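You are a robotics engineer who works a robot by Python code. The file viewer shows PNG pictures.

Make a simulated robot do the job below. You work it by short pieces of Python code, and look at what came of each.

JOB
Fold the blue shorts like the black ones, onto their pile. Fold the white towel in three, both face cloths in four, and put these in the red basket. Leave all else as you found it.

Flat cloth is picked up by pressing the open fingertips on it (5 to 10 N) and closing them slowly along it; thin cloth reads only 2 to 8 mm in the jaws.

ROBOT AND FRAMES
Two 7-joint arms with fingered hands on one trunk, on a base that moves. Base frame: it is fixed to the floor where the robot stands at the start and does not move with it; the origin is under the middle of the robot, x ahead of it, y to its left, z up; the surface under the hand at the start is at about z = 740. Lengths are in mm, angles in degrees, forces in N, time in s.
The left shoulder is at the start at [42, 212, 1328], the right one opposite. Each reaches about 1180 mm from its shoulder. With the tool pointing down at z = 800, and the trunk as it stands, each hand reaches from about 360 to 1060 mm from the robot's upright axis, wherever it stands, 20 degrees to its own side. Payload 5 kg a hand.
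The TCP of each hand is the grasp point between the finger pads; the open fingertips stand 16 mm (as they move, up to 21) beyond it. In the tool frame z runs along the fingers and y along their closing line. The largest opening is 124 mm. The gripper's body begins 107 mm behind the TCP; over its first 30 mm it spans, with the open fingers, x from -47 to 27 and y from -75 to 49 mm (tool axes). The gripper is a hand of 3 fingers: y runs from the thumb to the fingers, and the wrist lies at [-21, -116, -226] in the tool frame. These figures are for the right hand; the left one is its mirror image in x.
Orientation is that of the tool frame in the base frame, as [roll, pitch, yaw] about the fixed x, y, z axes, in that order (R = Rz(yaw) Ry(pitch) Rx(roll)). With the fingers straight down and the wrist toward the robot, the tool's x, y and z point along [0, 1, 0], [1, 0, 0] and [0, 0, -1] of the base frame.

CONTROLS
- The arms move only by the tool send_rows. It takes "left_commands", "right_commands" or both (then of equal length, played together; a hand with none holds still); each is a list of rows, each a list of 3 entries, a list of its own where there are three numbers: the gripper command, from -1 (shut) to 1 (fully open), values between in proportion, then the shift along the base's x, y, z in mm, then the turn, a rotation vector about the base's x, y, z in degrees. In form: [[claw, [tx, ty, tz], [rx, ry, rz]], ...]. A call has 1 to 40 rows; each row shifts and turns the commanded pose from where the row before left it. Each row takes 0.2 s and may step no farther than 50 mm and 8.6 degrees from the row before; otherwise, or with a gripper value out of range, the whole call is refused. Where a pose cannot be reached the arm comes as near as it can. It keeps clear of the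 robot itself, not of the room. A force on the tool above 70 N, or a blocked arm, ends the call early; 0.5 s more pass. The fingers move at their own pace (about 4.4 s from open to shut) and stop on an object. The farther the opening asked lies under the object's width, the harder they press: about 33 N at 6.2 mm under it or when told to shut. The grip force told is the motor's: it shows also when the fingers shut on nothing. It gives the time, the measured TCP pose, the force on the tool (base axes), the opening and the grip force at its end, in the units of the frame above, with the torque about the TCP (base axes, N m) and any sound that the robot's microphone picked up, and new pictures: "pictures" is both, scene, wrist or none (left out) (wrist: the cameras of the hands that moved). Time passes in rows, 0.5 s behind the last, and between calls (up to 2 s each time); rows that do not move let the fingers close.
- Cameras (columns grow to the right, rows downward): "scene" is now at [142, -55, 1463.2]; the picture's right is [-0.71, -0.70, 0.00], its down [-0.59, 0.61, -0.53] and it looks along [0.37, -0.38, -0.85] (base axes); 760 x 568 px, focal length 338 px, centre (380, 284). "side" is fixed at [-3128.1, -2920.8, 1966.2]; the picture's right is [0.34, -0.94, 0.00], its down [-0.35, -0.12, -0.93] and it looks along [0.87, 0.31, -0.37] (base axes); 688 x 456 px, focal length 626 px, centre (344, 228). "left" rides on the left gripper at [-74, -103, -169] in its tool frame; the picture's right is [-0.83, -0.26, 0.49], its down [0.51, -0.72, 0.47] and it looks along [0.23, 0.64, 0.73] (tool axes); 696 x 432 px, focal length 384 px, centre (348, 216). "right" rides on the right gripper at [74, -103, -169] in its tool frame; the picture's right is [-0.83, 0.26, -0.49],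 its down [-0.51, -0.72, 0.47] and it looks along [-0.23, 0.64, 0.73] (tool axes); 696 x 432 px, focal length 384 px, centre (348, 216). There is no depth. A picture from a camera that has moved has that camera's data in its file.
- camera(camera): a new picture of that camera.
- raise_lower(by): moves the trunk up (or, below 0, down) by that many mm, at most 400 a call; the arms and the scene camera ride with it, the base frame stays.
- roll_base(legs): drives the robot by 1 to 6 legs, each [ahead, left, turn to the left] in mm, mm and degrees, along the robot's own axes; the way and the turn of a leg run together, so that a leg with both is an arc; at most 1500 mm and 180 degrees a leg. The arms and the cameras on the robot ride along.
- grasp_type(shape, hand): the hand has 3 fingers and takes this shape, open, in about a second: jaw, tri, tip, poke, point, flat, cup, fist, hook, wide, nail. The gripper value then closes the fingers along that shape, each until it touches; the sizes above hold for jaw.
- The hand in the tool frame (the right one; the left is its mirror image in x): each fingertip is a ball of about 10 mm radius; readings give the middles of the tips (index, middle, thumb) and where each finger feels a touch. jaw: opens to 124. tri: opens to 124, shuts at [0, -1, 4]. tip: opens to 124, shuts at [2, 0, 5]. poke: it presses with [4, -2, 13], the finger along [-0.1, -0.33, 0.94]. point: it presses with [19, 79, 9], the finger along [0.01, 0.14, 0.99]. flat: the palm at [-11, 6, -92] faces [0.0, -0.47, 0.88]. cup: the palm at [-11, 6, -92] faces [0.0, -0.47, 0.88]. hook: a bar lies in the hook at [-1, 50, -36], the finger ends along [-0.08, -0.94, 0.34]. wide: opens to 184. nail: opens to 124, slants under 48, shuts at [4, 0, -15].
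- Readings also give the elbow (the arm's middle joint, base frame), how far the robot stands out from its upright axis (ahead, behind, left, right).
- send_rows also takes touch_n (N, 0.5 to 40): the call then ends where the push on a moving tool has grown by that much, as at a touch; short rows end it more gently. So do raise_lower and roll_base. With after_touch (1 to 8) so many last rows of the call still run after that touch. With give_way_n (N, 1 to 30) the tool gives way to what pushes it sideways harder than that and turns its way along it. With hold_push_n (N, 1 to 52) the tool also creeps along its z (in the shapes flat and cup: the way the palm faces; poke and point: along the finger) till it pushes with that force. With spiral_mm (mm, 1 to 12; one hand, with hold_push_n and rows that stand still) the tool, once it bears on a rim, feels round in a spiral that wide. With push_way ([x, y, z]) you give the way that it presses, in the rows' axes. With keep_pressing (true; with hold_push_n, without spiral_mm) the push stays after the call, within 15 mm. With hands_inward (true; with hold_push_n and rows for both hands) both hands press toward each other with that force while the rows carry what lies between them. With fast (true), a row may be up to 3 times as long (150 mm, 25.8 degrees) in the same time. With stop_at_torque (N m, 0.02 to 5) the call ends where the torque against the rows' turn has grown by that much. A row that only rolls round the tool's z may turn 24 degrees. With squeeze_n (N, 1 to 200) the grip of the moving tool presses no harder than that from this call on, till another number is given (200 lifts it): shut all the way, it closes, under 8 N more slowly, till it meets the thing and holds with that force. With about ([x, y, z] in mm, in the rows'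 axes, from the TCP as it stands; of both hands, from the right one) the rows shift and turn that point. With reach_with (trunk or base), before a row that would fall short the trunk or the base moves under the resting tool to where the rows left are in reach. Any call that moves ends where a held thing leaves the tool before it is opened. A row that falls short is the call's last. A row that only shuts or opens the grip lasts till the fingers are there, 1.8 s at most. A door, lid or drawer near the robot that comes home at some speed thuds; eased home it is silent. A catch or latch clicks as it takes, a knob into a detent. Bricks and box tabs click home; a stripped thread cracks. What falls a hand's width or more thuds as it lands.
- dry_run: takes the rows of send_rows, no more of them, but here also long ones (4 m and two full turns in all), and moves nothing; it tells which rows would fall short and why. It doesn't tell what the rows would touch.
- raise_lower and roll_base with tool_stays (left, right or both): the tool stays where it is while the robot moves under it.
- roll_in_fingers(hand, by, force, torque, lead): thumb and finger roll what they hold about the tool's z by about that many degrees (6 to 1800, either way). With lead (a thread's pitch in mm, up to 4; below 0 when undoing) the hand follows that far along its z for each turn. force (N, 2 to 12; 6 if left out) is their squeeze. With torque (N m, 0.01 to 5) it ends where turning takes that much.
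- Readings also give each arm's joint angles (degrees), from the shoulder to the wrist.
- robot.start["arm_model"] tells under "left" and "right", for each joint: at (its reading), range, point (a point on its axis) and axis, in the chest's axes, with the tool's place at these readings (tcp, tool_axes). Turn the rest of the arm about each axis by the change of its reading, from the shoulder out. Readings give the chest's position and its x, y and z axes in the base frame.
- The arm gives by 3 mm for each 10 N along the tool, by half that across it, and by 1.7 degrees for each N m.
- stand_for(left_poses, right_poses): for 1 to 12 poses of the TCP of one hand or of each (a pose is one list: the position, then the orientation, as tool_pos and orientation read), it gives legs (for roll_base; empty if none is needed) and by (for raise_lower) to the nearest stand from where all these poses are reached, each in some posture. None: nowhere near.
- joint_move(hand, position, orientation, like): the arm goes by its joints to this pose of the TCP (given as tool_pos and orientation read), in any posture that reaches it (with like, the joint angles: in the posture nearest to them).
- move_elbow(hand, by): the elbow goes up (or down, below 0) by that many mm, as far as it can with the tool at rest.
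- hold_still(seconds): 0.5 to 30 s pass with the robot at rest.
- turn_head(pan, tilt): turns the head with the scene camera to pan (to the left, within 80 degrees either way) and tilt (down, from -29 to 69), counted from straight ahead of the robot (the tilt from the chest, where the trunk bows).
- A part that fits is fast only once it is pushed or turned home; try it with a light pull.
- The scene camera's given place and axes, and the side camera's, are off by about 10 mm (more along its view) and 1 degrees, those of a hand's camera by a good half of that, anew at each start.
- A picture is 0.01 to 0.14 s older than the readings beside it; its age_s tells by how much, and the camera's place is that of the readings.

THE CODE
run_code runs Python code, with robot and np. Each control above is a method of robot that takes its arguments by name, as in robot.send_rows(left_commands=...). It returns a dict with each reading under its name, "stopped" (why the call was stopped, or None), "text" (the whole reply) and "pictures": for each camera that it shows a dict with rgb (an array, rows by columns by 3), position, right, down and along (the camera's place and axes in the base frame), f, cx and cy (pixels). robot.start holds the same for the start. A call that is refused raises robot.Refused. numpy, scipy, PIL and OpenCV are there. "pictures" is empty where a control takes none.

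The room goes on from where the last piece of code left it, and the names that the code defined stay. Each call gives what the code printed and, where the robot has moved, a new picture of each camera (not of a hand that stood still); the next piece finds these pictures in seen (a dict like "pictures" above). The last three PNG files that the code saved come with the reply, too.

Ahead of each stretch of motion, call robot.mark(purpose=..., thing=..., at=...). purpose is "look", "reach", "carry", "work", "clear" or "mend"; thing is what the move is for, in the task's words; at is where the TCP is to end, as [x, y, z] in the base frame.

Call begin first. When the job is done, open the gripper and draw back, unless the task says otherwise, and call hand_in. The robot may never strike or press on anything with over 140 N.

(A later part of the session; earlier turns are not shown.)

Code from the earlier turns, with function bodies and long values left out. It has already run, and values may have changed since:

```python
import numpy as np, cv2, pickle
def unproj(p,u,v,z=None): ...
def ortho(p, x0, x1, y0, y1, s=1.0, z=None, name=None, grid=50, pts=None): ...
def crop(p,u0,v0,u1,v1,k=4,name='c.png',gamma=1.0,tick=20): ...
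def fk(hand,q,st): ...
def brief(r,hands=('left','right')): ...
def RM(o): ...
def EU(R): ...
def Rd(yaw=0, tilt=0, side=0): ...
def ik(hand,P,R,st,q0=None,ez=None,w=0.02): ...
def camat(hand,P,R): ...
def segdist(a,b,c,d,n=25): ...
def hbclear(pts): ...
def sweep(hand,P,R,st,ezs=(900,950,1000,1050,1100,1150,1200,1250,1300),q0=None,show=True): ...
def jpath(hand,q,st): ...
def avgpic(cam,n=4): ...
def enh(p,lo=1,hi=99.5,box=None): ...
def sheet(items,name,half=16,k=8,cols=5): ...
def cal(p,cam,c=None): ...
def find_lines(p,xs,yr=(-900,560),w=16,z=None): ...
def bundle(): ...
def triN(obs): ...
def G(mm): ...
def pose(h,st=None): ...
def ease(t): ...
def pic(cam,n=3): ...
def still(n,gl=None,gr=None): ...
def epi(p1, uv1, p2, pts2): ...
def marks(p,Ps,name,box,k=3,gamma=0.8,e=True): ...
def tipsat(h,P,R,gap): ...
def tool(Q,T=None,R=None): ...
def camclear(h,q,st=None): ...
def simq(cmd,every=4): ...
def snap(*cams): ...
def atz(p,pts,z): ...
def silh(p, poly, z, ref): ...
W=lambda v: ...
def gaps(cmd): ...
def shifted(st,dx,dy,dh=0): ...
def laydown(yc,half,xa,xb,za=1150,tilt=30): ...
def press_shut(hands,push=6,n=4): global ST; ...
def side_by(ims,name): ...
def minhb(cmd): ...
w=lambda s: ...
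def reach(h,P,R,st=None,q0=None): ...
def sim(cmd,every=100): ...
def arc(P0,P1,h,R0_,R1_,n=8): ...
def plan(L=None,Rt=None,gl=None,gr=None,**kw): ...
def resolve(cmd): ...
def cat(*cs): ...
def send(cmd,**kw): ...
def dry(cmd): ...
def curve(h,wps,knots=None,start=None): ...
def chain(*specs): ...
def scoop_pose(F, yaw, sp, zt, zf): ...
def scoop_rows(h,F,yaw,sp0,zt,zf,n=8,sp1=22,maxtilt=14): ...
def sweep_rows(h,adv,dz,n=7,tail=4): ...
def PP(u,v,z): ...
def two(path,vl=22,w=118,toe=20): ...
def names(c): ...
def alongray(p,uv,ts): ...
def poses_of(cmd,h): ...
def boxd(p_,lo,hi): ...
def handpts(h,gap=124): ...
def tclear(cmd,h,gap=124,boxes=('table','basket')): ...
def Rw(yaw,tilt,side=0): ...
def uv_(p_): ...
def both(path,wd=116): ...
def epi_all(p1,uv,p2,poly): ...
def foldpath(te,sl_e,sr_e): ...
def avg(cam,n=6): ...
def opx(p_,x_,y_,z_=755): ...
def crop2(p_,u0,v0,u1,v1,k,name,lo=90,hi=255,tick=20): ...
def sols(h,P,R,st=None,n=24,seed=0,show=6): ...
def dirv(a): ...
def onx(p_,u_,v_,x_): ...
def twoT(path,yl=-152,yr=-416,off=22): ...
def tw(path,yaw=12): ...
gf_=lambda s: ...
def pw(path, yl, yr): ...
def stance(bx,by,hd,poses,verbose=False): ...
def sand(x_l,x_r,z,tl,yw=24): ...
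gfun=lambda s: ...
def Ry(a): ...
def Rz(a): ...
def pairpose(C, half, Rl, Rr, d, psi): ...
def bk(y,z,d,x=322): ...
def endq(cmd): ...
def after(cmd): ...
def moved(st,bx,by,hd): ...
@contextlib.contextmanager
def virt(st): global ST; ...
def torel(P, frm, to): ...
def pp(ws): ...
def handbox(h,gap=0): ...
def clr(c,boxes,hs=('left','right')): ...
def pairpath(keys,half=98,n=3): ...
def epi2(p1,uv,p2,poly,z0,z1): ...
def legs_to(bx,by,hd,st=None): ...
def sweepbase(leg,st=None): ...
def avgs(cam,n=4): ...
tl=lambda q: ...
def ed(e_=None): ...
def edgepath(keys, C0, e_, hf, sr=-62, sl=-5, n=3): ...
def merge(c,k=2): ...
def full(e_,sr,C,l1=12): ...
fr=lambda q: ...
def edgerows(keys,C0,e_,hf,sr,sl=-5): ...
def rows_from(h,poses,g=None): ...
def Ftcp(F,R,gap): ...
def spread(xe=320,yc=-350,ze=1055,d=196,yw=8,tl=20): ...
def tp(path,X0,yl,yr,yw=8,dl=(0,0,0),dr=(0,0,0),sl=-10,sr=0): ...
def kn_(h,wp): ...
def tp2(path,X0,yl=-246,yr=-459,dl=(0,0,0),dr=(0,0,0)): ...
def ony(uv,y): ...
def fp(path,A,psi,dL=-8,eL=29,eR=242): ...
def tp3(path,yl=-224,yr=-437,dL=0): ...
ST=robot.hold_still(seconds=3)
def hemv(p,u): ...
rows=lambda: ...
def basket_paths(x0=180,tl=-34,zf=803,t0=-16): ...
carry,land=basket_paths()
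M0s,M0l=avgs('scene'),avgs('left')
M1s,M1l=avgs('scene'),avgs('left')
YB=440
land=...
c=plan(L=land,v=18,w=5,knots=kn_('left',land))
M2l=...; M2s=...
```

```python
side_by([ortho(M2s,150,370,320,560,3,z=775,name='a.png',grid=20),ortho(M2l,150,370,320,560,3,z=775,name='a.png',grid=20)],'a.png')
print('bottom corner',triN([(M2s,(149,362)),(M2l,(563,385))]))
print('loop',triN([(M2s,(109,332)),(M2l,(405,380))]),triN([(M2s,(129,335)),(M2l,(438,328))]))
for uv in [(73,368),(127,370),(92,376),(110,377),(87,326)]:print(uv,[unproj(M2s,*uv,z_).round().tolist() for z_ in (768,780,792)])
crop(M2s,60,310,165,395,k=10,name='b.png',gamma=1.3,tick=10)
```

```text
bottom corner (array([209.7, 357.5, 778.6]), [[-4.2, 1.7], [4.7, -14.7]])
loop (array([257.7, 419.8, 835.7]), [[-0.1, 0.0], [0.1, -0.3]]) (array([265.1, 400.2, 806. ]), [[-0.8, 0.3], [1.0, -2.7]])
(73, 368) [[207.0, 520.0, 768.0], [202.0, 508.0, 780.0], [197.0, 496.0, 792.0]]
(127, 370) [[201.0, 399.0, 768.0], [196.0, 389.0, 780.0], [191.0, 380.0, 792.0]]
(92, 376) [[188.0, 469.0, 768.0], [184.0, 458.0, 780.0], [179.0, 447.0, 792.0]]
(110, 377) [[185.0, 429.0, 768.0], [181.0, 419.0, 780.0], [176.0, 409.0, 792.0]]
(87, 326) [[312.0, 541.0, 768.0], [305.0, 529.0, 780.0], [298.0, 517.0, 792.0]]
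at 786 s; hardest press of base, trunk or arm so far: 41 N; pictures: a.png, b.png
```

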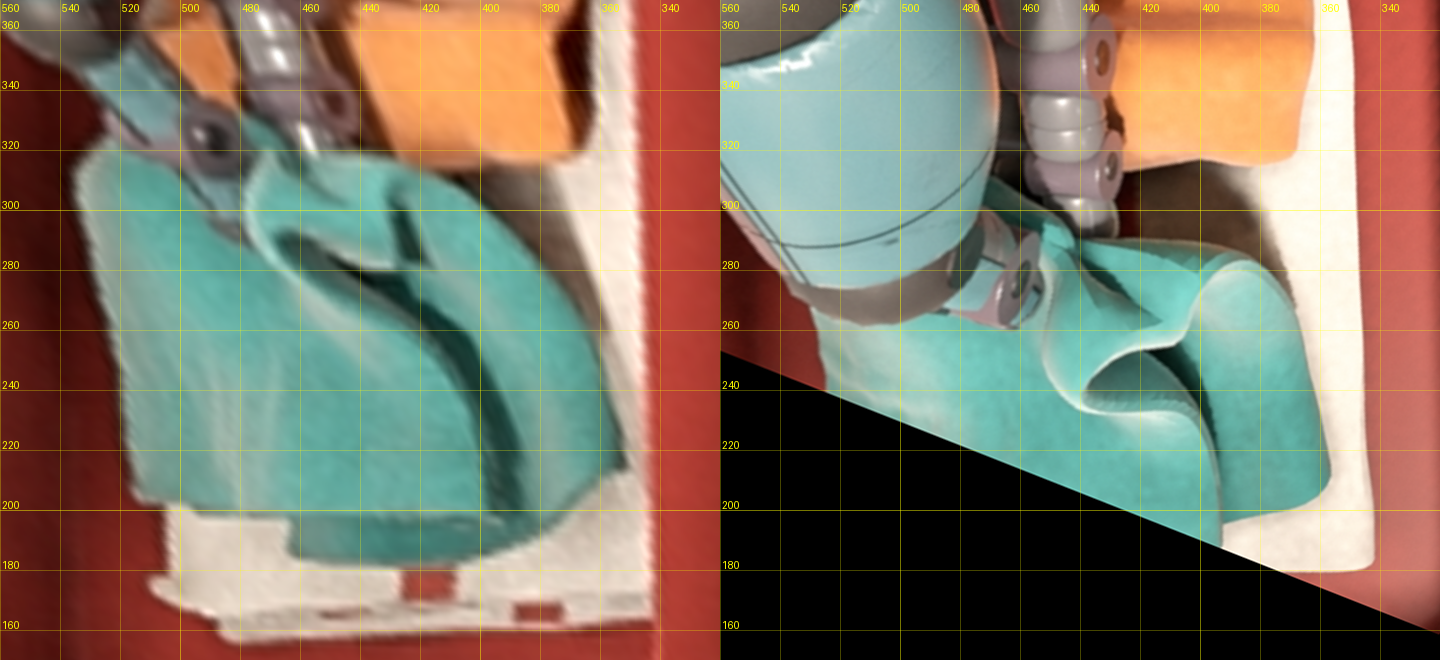

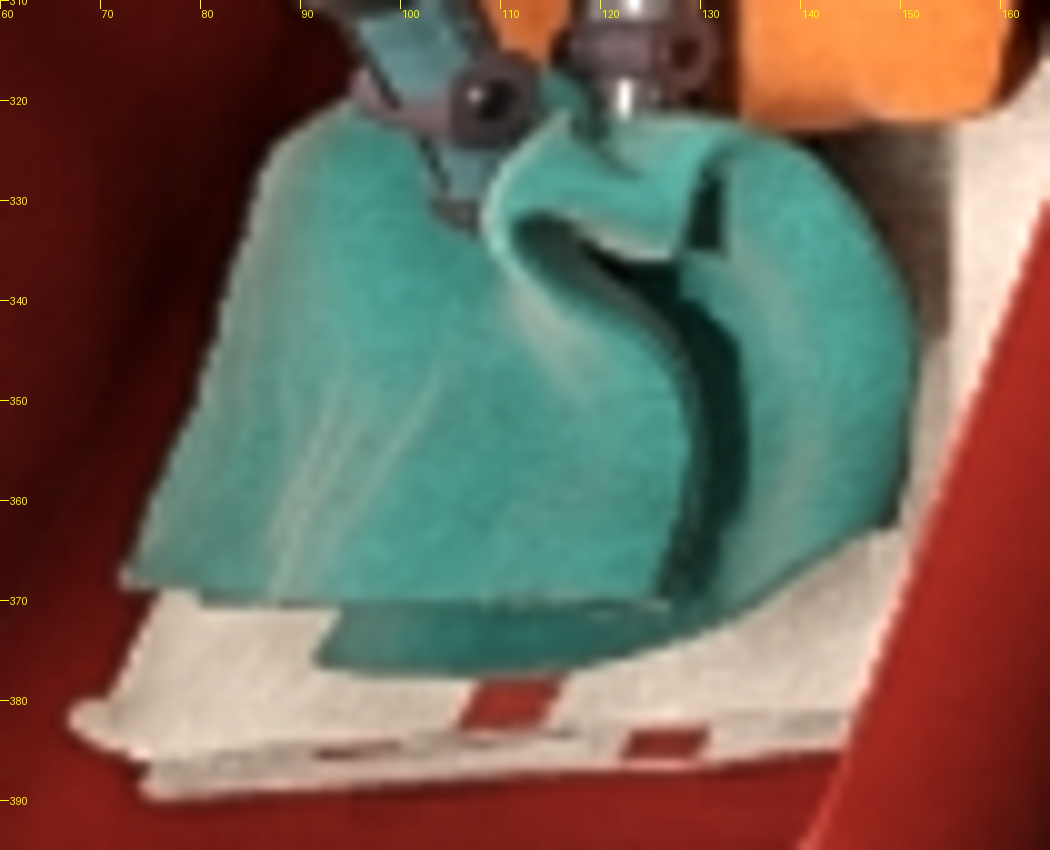

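```python
P,R=pose('left');ty=R[:,1];tz=R[:,2]
rows=[[G(12),(-2*ty+[0,0,-1]).tolist(),[0,0,0]],[G(24),(-2*ty).tolist(),[0,0,0]],[G(34),(-2*ty).tolist(),[0,0,0]],[G(34),[0,0,0],[0,0,0]],[G(34),(-6*tz).tolist(),[0,0,0]],[G(34),(-12*tz).tolist(),[0,0,0]],[G(34),(-18*tz).tolist(),[0,0,0]]]
c=chain({'left_commands':rows},dict(L=[((332,439,872),Rw(0,-32,0)),((335,432,925),Rw(0,-28,0))],gl=G(40),v=24))
if sim(c,4):
    robot.mark(purpose='clear',thing='teal face cloth: let go in the basket',at=[335,432,925])
    send(c)
    M3s,M3l=avgs('scene'),avgs('left')
    crop(M3s,50,260,200,400,k=7,name='a.png',gamma=1.2,tick=10)
    crop(M3l,250,120,600,432,k=3,name='b.png',gamma=1.2)
    side_by([ortho(M3s,150,370,320,560,3,z=778,name='c.png',grid=20),ortho(M3l,150,370,320,560,3,z=778,name='c.png',grid=20)],'c.png')
```

```text
left 3 [296. 439. 808.] [ 49.  69. -45.  83.  73. -74.   9.] elb [-102.  491. 1172.]
   left 7 [320. 439. 844.] [ 53.  68. -44.  82.  73. -78.   8.] elb [ -87.  487. 1175.]
   left 11 [335. 433. 918.] [ 55.  72. -41.  88.  74. -78.  11.] elb [ -99.  500. 1205.]
   left 12 [335. 432. 925.] [ 55.  72. -41.  89.  74. -78.  11.] elb [-101.  502. 1208.]
  rows 13 {'err': 0, 'hb': 188, 'arms': 652, 'cam': 58, 'low': 261}
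t 789.2 stopped: None | base [-271.0, -161.4, -0.2] chest [-246.5, -157.4, 1331.8]
  left pos [335.0, 431.9, 924.5] ori [-152.0, 0.2, 89.8] F [0.0, 0.1, -0.4] gap 40.7 gf 0.1 elb [-101.0, 501.9, 1209.9] q [55.4, 72.4, -41.8, 88.8, 74.7, -78.1, 10.8]
  > left joints allow a turn about the tool's z of: [90.0, -160.0]
  > hardest press of base, trunk or arm so far: 41 N
  > stops so far: 1
at 789 s; hardest press of base, trunk or arm so far: 41 N; pictures: scene, left, side, a.png, b.png, c.png
```

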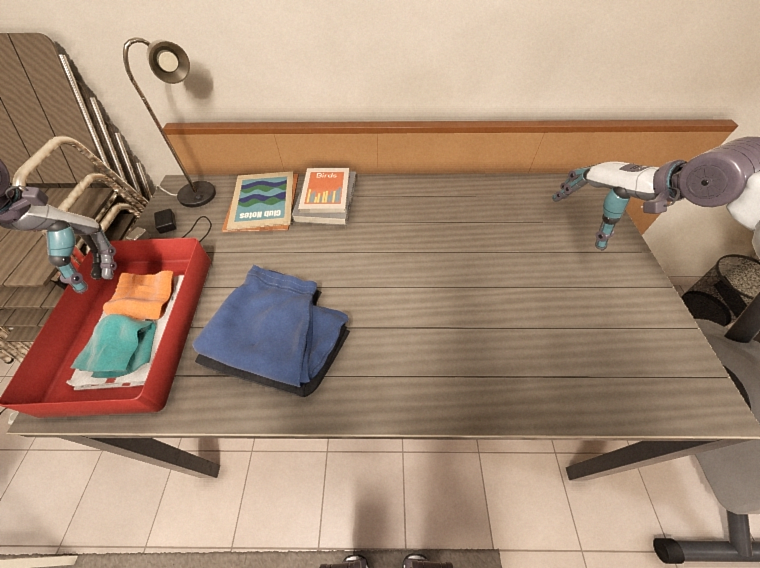

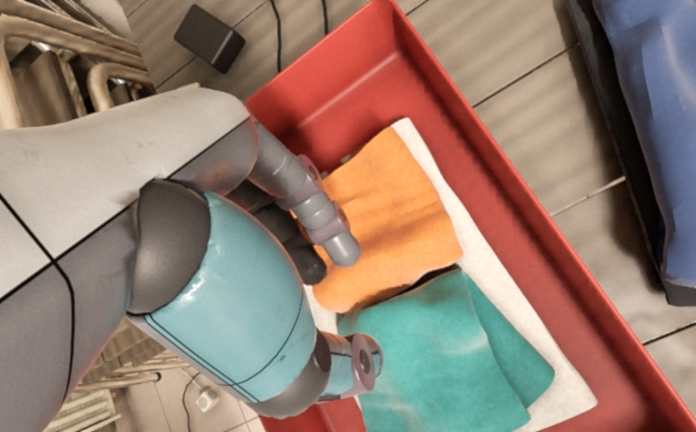

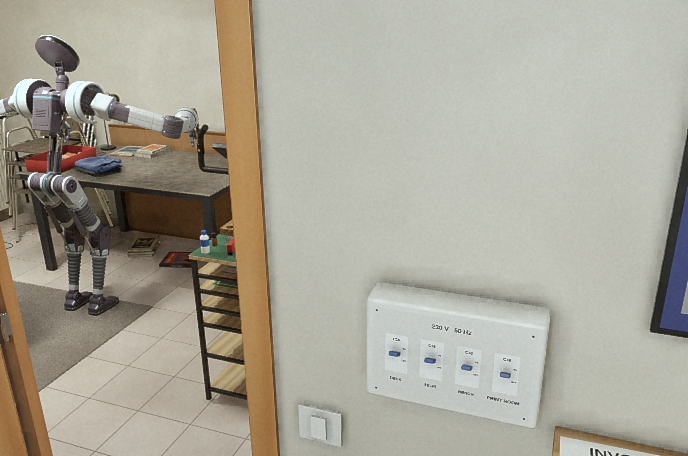

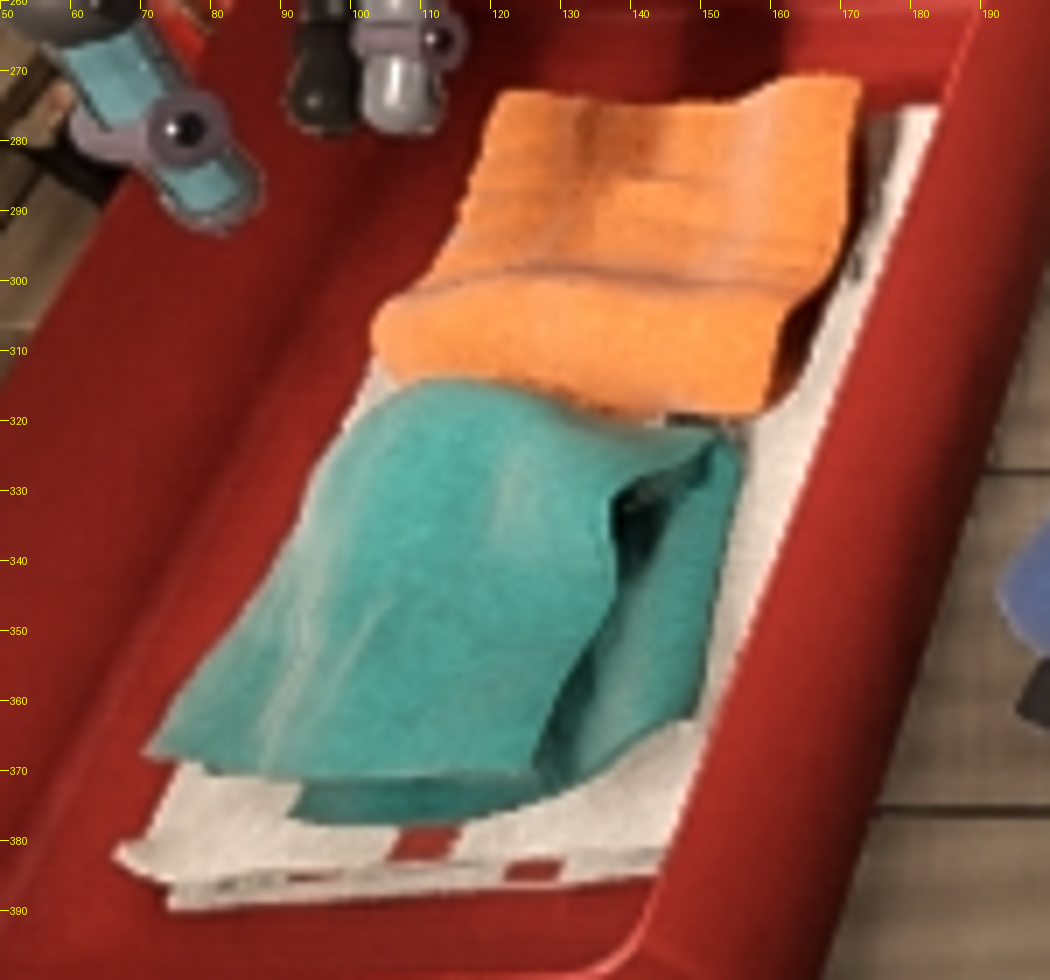

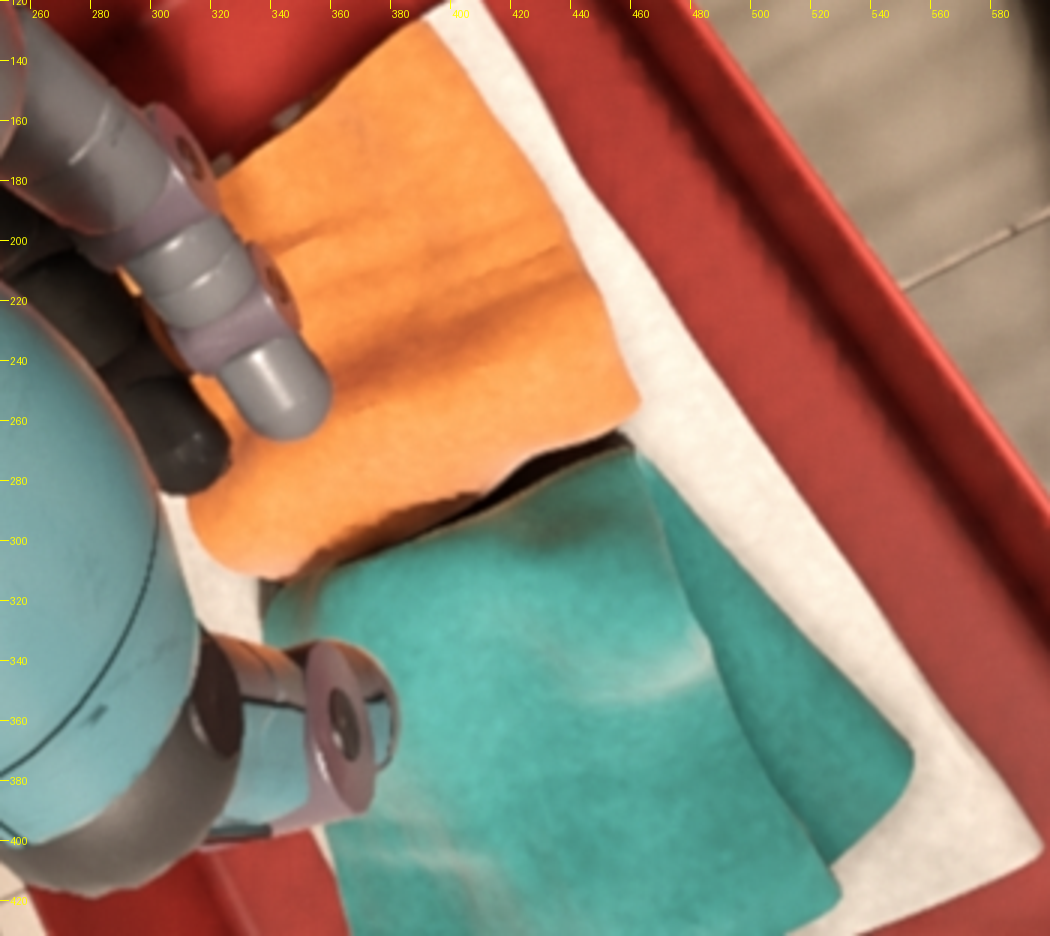

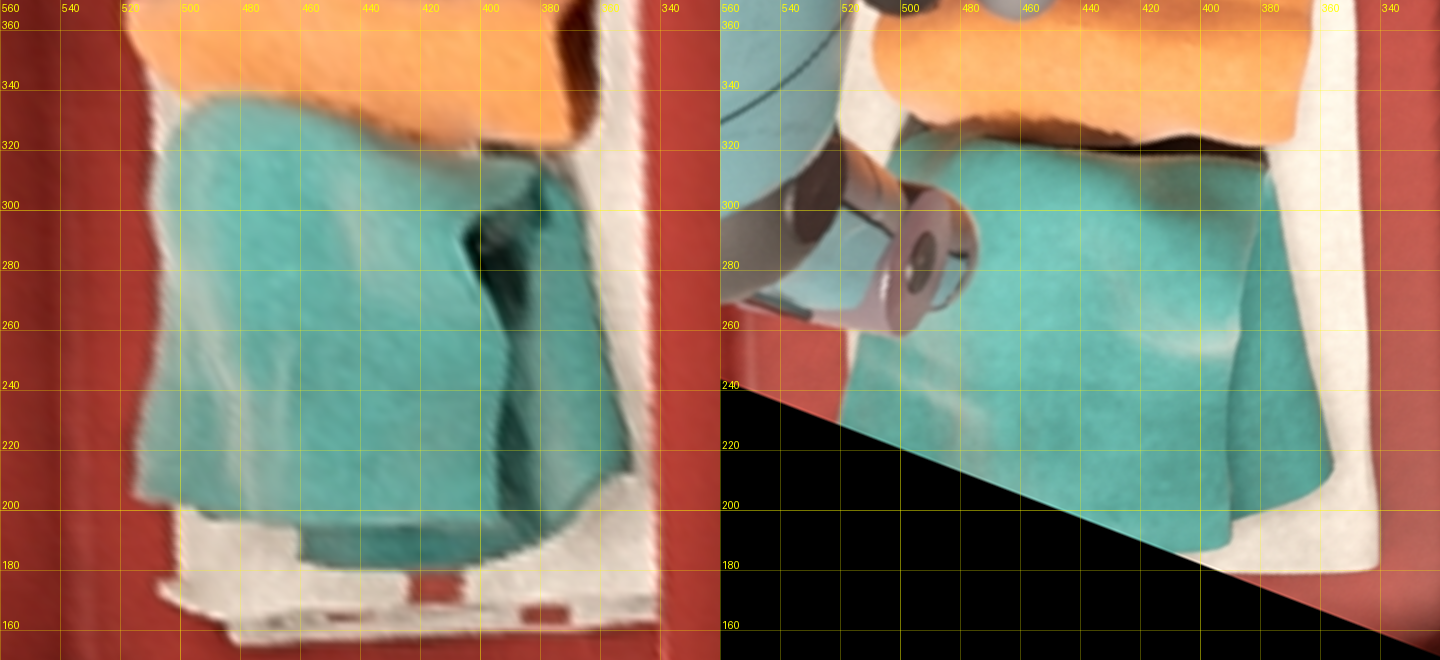

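```python
print('top corner R',triN([(M3s,(126,370)),(M3l,(530,417))]))
print('hump',triN([(M3s,(137,332)),(M3l,(484,334))]))
print('fold R end',triN([(M3s,(153,322)),(M3l,(461,269))]))
print('bottom corner R',triN([(M3s,(149.5,361)),(M3l,(554,372))]))
eR=[(461,269),(472,300),(486,338),(496,362),(512,387),(527,408),(531,418)]
for uv in [(145,327),(138,331),(138,343),(133,352),(129,361),(126,369)]:print(uv,epi2(M3s,uv,M3l,eR,755,850))
eL=[(337,320),(338,335),(357,395),(362,410),(367,432)]
for uv in [(103,317),(96,326),(91,338),(82,350)]:print('L',uv,epi2(M3s,uv,M3l,eL,755,850))
print('orange',triN([(M3s,(172.5,272)),(M3l,(391,128))]),triN([(M3s,(159,318)),(M3l,(463,255))]))
```

```text
top corner R (array([193.5, 388.5, 784.2]), [[-0.7, 0.3], [0.5, -1.7]])
hump (array([268.4, 383. , 810.4]), [[-1.8, 0.9], [1.3, -4.9]])
fold R end (array([313.9, 377.7, 779.4]), [[0.3, -0.2], [-0.1, 0.7]])
bottom corner R (array([214.9, 353.8, 776.4]), [[-1.8, 1.0], [1.1, -4.7]])
(145, 327) ([293.0, 381.0, 793.0], np.float64(0.1))
(138, 331) ([276.0, 383.0, 804.0], np.float64(0.2))
(138, 343) ([258.0, 388.0, 784.0], np.float64(0.0))
(133, 352) ([236.0, 391.0, 782.0], np.float64(0.1))
(129, 361) ([215.0, 390.0, 784.0], np.float64(0.1))
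(126, 369) ([196.0, 388.0, 784.0], np.float64(0.0))
L (103, 317) ([325.0, 496.0, 786.0], np.float64(0.2))
L (96, 326) ([304.0, 505.0, 782.0], np.float64(0.0))
L (91, 338) ([280.0, 514.0, 768.0], np.float64(0.0))
L (82, 350) ([250.0, 519.0, 769.0], np.float64(0.1))
orange (array([445.9, 366.4, 801.9]), [[0.2, -0.3], [0.1, 1.2]]) (array([324.4, 369.4, 778.1]), [[-0.3, 0.2], [0.1, -0.8]])
at 789 s; hardest press of base, trunk or arm so far: 41 N; pictures: none, as the robot has not moved
```

```python
Rs=Rw(0,-25,0)
path=[((245,429,885),Rw(0,-26,0)),((194,426,840),Rs),((190,426,808),Rs)]
c=plan(L=path,gl=G(40),v=24,tail=2)
ok=sim(c,4);clr(c,['wallN','wallL','wallR'],hs=('left',))
print([t.round() for t in tipsat('left',np.array([190,426,808.]),Rs,40)])
if ok:
    robot.mark(purpose='work',thing='teal face cloth: stroke the upper half square',at=[190,426,808])
    send(c);print(ST['left_mean force'],ST['left_fingertips'])
    M4s,M4l=avgs('scene'),avgs('left')
    crop(M4s,40,270,190,410,k=7,name='a.png',gamma=1.2,tick=10)
    crop(M4l,200,60,600,400,k=3,name='b.png',gamma=1.0)
```

```text
left 3 [282. 430. 905.] [ 48.  80. -43.  97.  78. -69.  14.] elb [-148.  521. 1248.]
   left 7 [205. 427. 857.] [ 40.  90. -49. 105.  78. -53.  20.] elb [-191.  532. 1307.]
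   left 11 [190. 426. 808.] [ 37.  88. -51. 104.  74. -48.  21.] elb [-189.  531. 1292.]
   left 13 [190. 426. 808.] [ 37.  88. -51. 104.  74. -48.  21.] elb [-189.  531. 1292.]
  rows 14 {'err': 0, 'hb': 188, 'arms': 659, 'cam': 63, 'low': 265}
  left [120, 118, 114, 109, 104, 100, 81, 57, 39, 32, 31, 31, 31, 31] (31, 'wallN', (0, -30, 3))
[array([215., 417., 792.]), array([215., 442., 791.]), array([162., 426., 818.])]
t 792.1 stopped: None | base [-271.0, -161.4, -0.2] chest [-246.5, -157.6, 1331.8]
  left pos [190.0, 426.5, 807.7] ori [-154.9, -0.4, 90.0] F [0.4, 0.1, 0.2] gap 40.7 gf 0.1 elb [-188.9, 531.1, 1290.0] q [34.6, 87.9, -48.8, 103.9, 74.0, -48.6, 21.4]
  > left joints allow a turn about the tool's z of: [180.0, -150.0]
  > hardest press of base, trunk or arm so far: 41 N
  > stops so far: 1
[0.32, 0.15, -0.06] [[-8.0, 29.4, 5.5], [15.8, 29.4, 5.1], [-0.1, -31.1, 2.7]]
at 792 s; hardest press of base, trunk or arm so far: 41 N; pictures: scene, left, side, a.png, b.png
```

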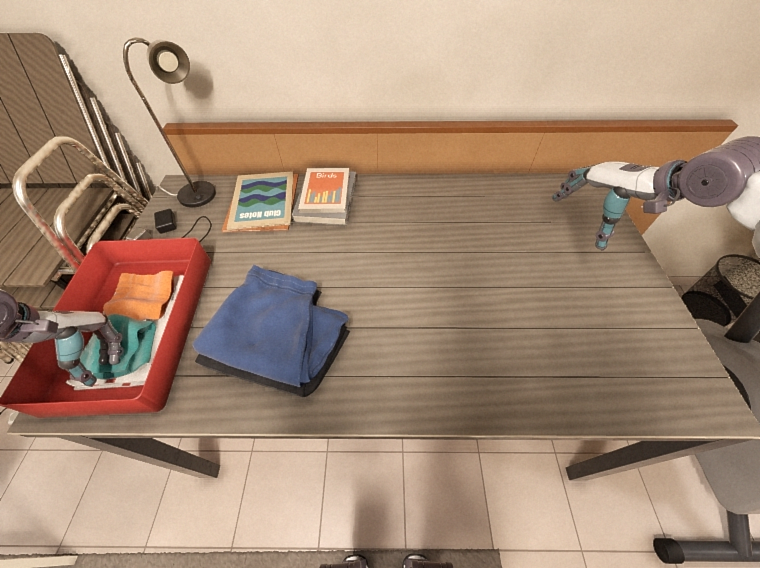

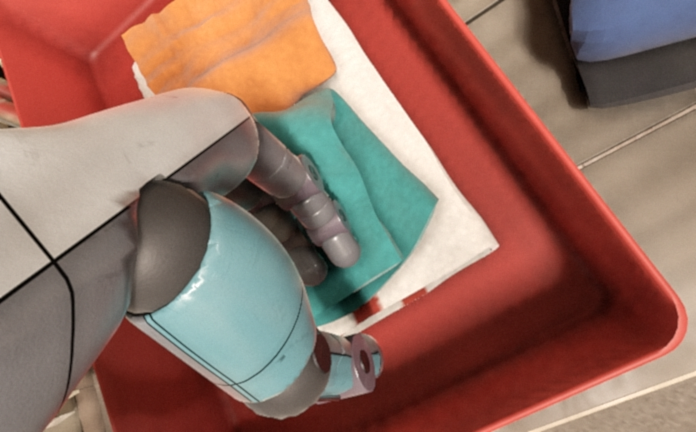

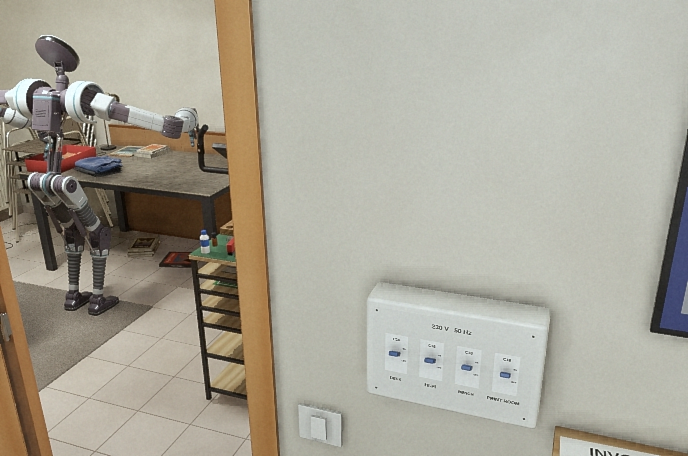

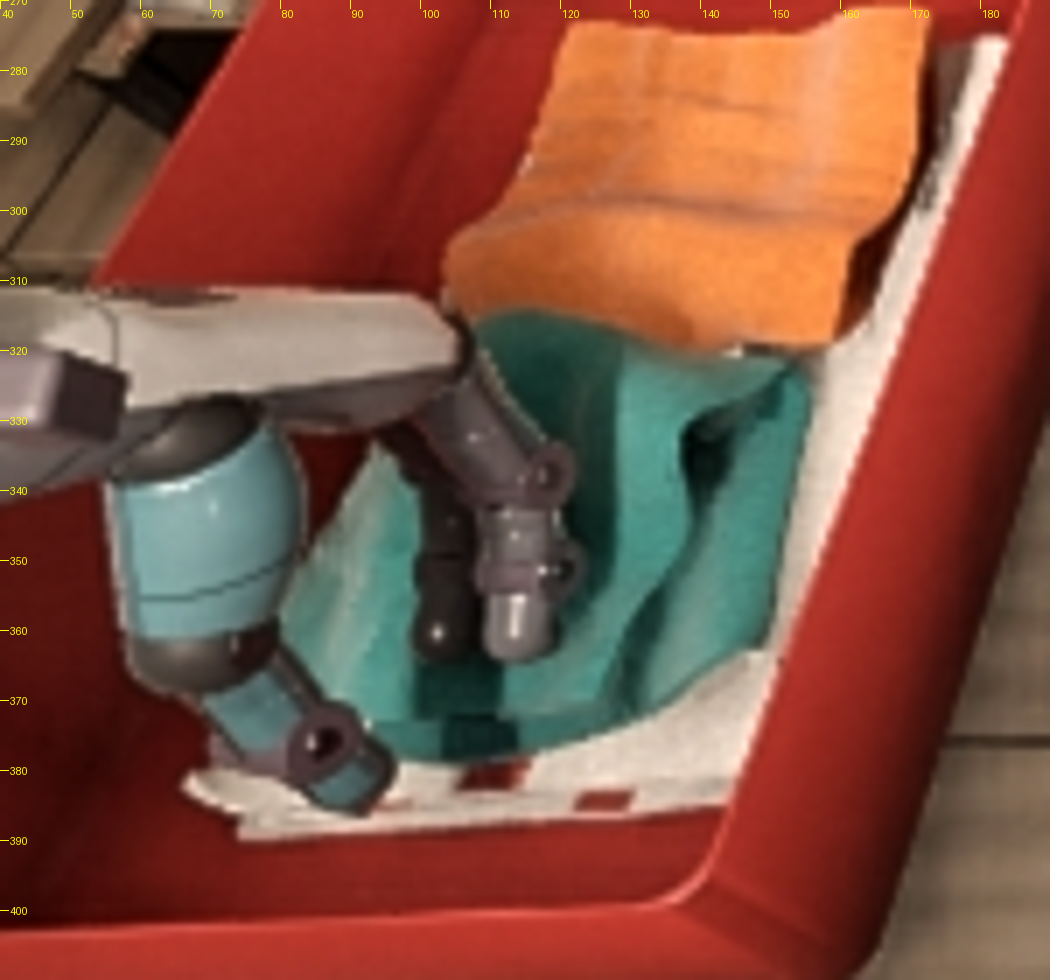

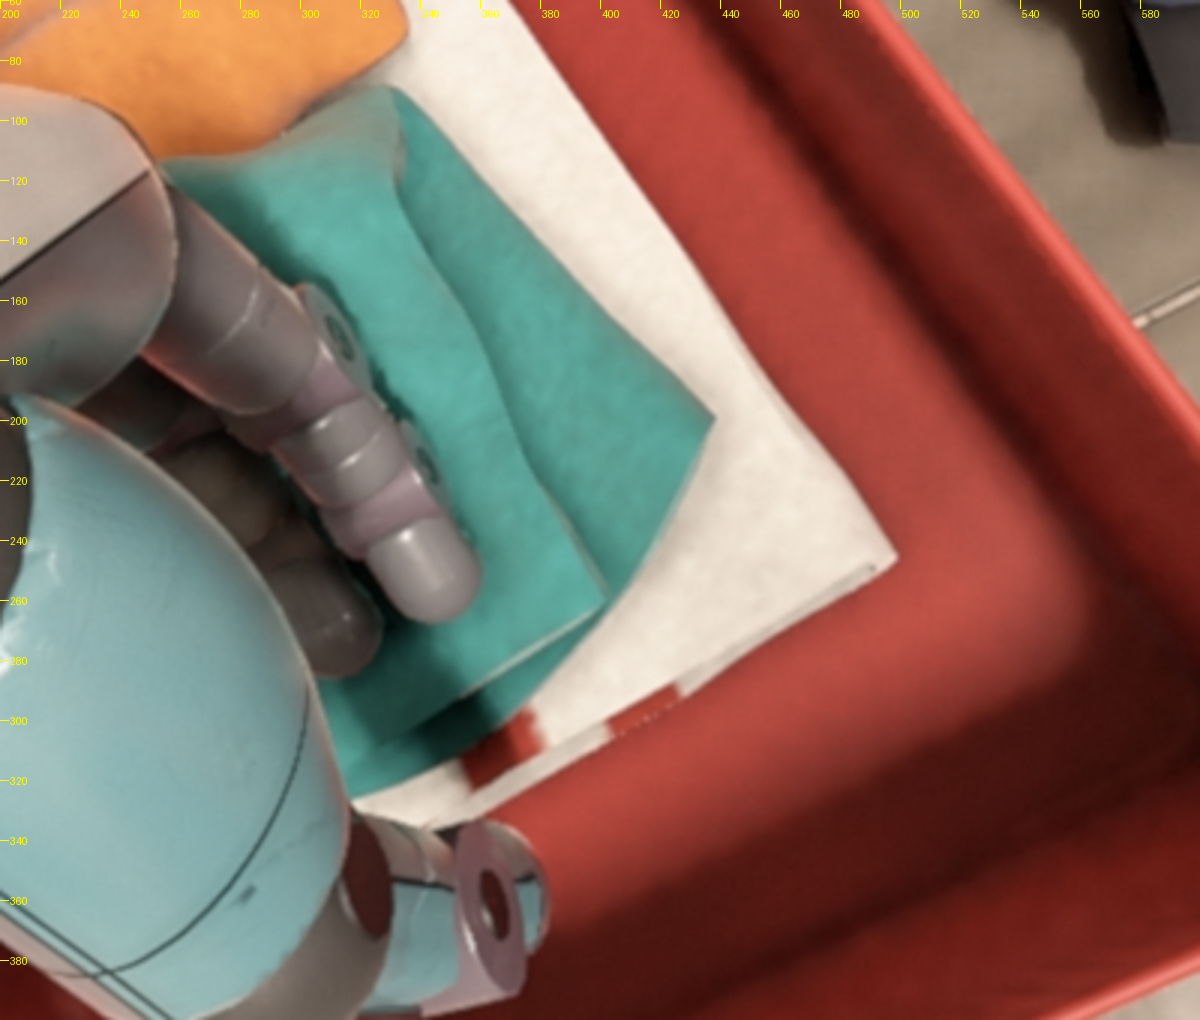

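```python
c=plan(L=[((189,406,807),Rs)],v=6,tail=2)
clr(c,['wallN','wallR'],hs=('left',))
robot.mark(purpose='work',thing='teal face cloth: stroke the upper half square',at=[189,406,807])
send(c);print(ST['left_mean force'])
M5s,M5l=avgs('scene'),avgs('left')
side_by([ortho(M4l,150,370,320,500,3,z=780,name='c.png',grid=20),ortho(M5l,150,370,320,500,3,z=780,name='c.png',grid=20)],'b.png')
side_by([ortho(M4s,150,370,320,560,3,z=778,name='c.png',grid=20),ortho(M5s,150,370,320,560,3,z=778,name='c.png',grid=20)],'c.png')
```

```text
left [30, 30, 30, 30, 30, 30, 30] (30, 'wallN', (0, -30, 3))
t 793.6 stopped: None | base [-271.0, -161.4, -0.2] chest [-246.6, -157.5, 1331.8]
  left pos [189.3, 405.3, 806.9] ori [-154.9, 0.2, 90.1] F [0.0, 0.0, -0.1] gap 40.7 gf 0.0 elb [-187.2, 530.0, 1286.1] q [34.5, 87.3, -48.7, 105.9, 72.2, -49.3, 24.2]
  > left joints allow a turn about the tool's z of: [180.0, -150.0]
  > hardest press of base, trunk or arm so far: 41 N
  > stops so far: 1
[0.03, 0.0, -0.21]
at 794 s; hardest press of base, trunk or arm so far: 41 N; pictures: scene, left, side, b.png, c.png
```

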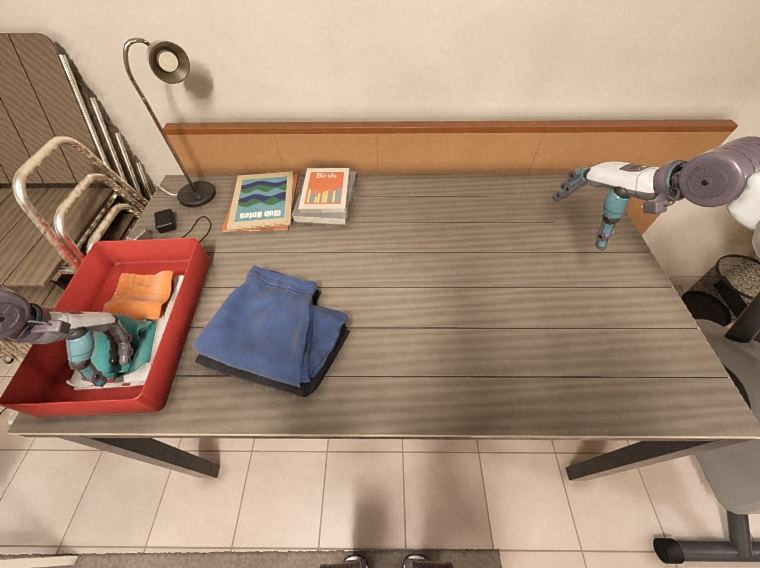

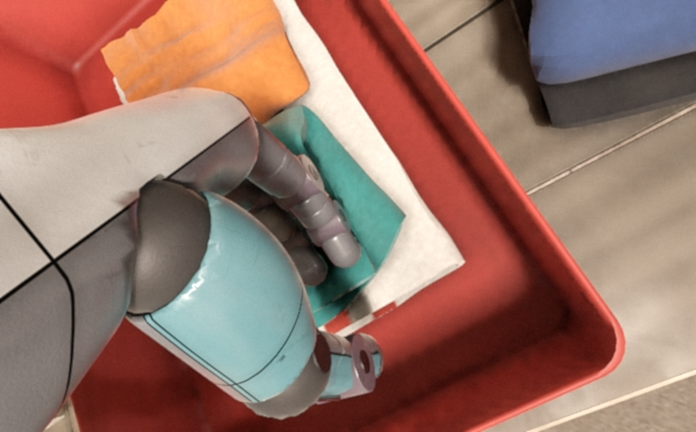

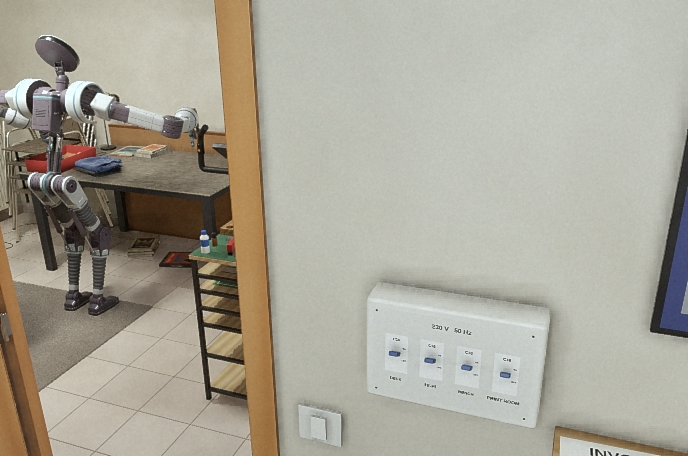

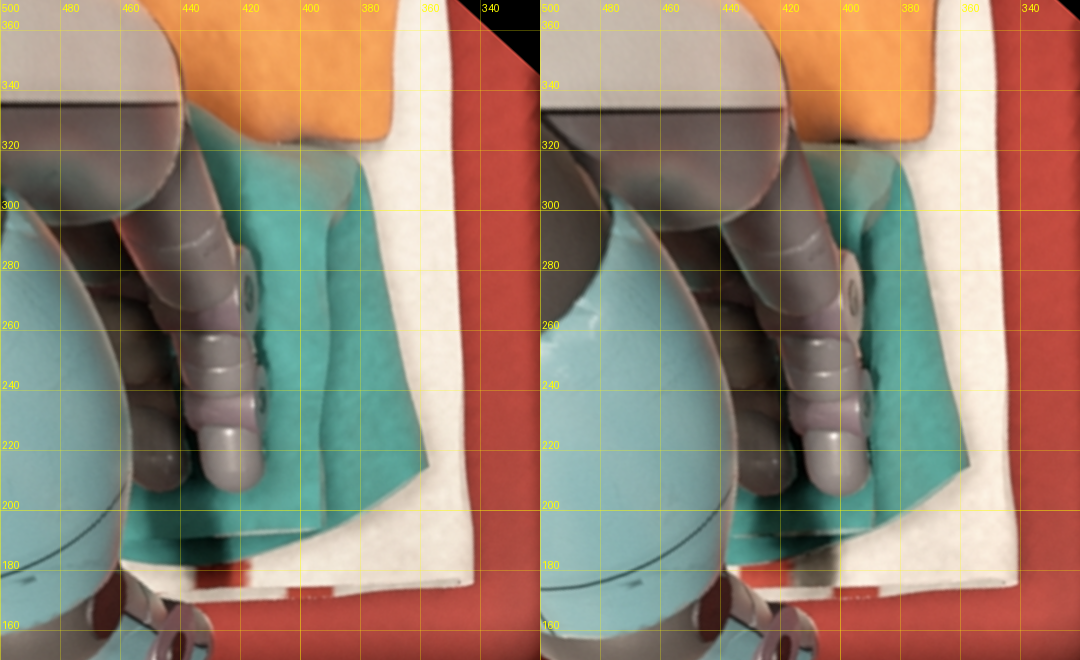

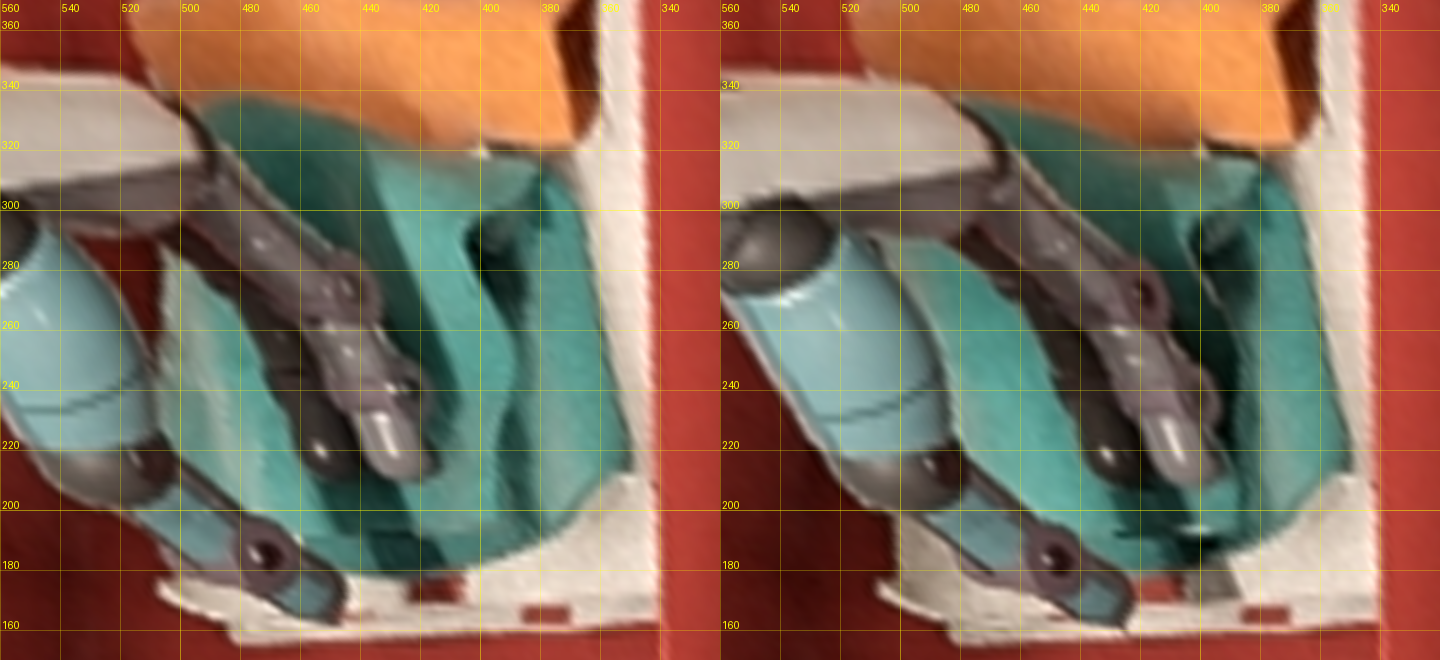

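```python
Rs2=Rw(0,-25,-8)
print([t.round(1) for t in tipsat('left',np.array([189,407,803.5]),Rs2,40)])
c=plan(L=[((189,407,803.5),Rs2)],v=3,w=4,tail=3)
robot.mark(purpose='work',thing='teal face cloth: stroke the upper half square',at=[188,392,803])
send(c);print(ST['left_mean force'],ST['left_fingertips'])
c=plan(L=[((188,393,803.5),Rs2)],v=5,tail=3)
clr(c,['wallN','wallR'],hs=('left',))
send(c);print(ST['left_mean force'],ST['left_fingertips'])
M6s,M6l=avgs('scene'),avgs('left')
side_by([ortho(M5l,150,370,320,500,3,z=780,name='c.png',grid=20),ortho(M6l,150,370,320,500,3,z=780,name='c.png',grid=20)],'b.png')
side_by([ortho(M5s,150,370,320,560,3,z=778,name='c.png',grid=20),ortho(M6s,150,370,320,560,3,z=778,name='c.png',grid=20)],'c.png')
```

```text
[array([215. , 397.5, 788.4]), array([213.2, 422.1, 784.3]), array([160.6, 406.6, 813.5])]
t 794.9 stopped: None | base [-271.0, -161.4, -0.2] chest [-246.5, -157.4, 1331.8]
  left pos [188.5, 407.9, 803.9] ori [-155.1, 7.4, 93.3] F [0.2, 0.0, 0.5] gap 39.6 gf 0.1 elb [-190.1, 530.9, 1292.2] q [33.3, 88.3, -49.0, 102.3, 84.0, -44.0, 17.9]
  > left joints allow a turn about the tool's z of: [180.0, -160.0]
  > hardest press of base, trunk or arm so far: 41 N
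  > stops so far: 1
[0.28, -0.2, 0.34] [[-8.0, 29.4, 5.5], [15.8, 29.4, 5.1], [-0.1, -31.1, 2.7]]
  left [29, 29, 29, 29, 29, 29, 29] (29, 'wallN', (0, -30, 3))
t 796.4 stopped: None | base [-271.0, -161.4, -0.2] chest [-246.6, -157.5, 1331.8]
  left pos [188.2, 392.3, 803.7] ori [-154.7, 7.2, 93.3] F [0.1, 0.3, 0.2] gap 40.0 gf 0.0 elb [-189.0, 531.1, 1287.1] q [33.5, 87.6, -48.8, 103.8, 81.9, -45.3, 20.7]
  > left joints allow a turn about the tool's z of: [180.0, -150.0]
  > hardest press of base, trunk or arm so far: 41 N
  > stops so far: 1
[0.18, 0.36, 0.19] [[-8.0, 29.4, 5.5], [15.8, 29.4, 5.1], [-0.1, -31.1, 2.7]]
at 796 s; hardest press of base, trunk or arm so far: 41 N; pictures: scene, left, side, b.png, c.png
```

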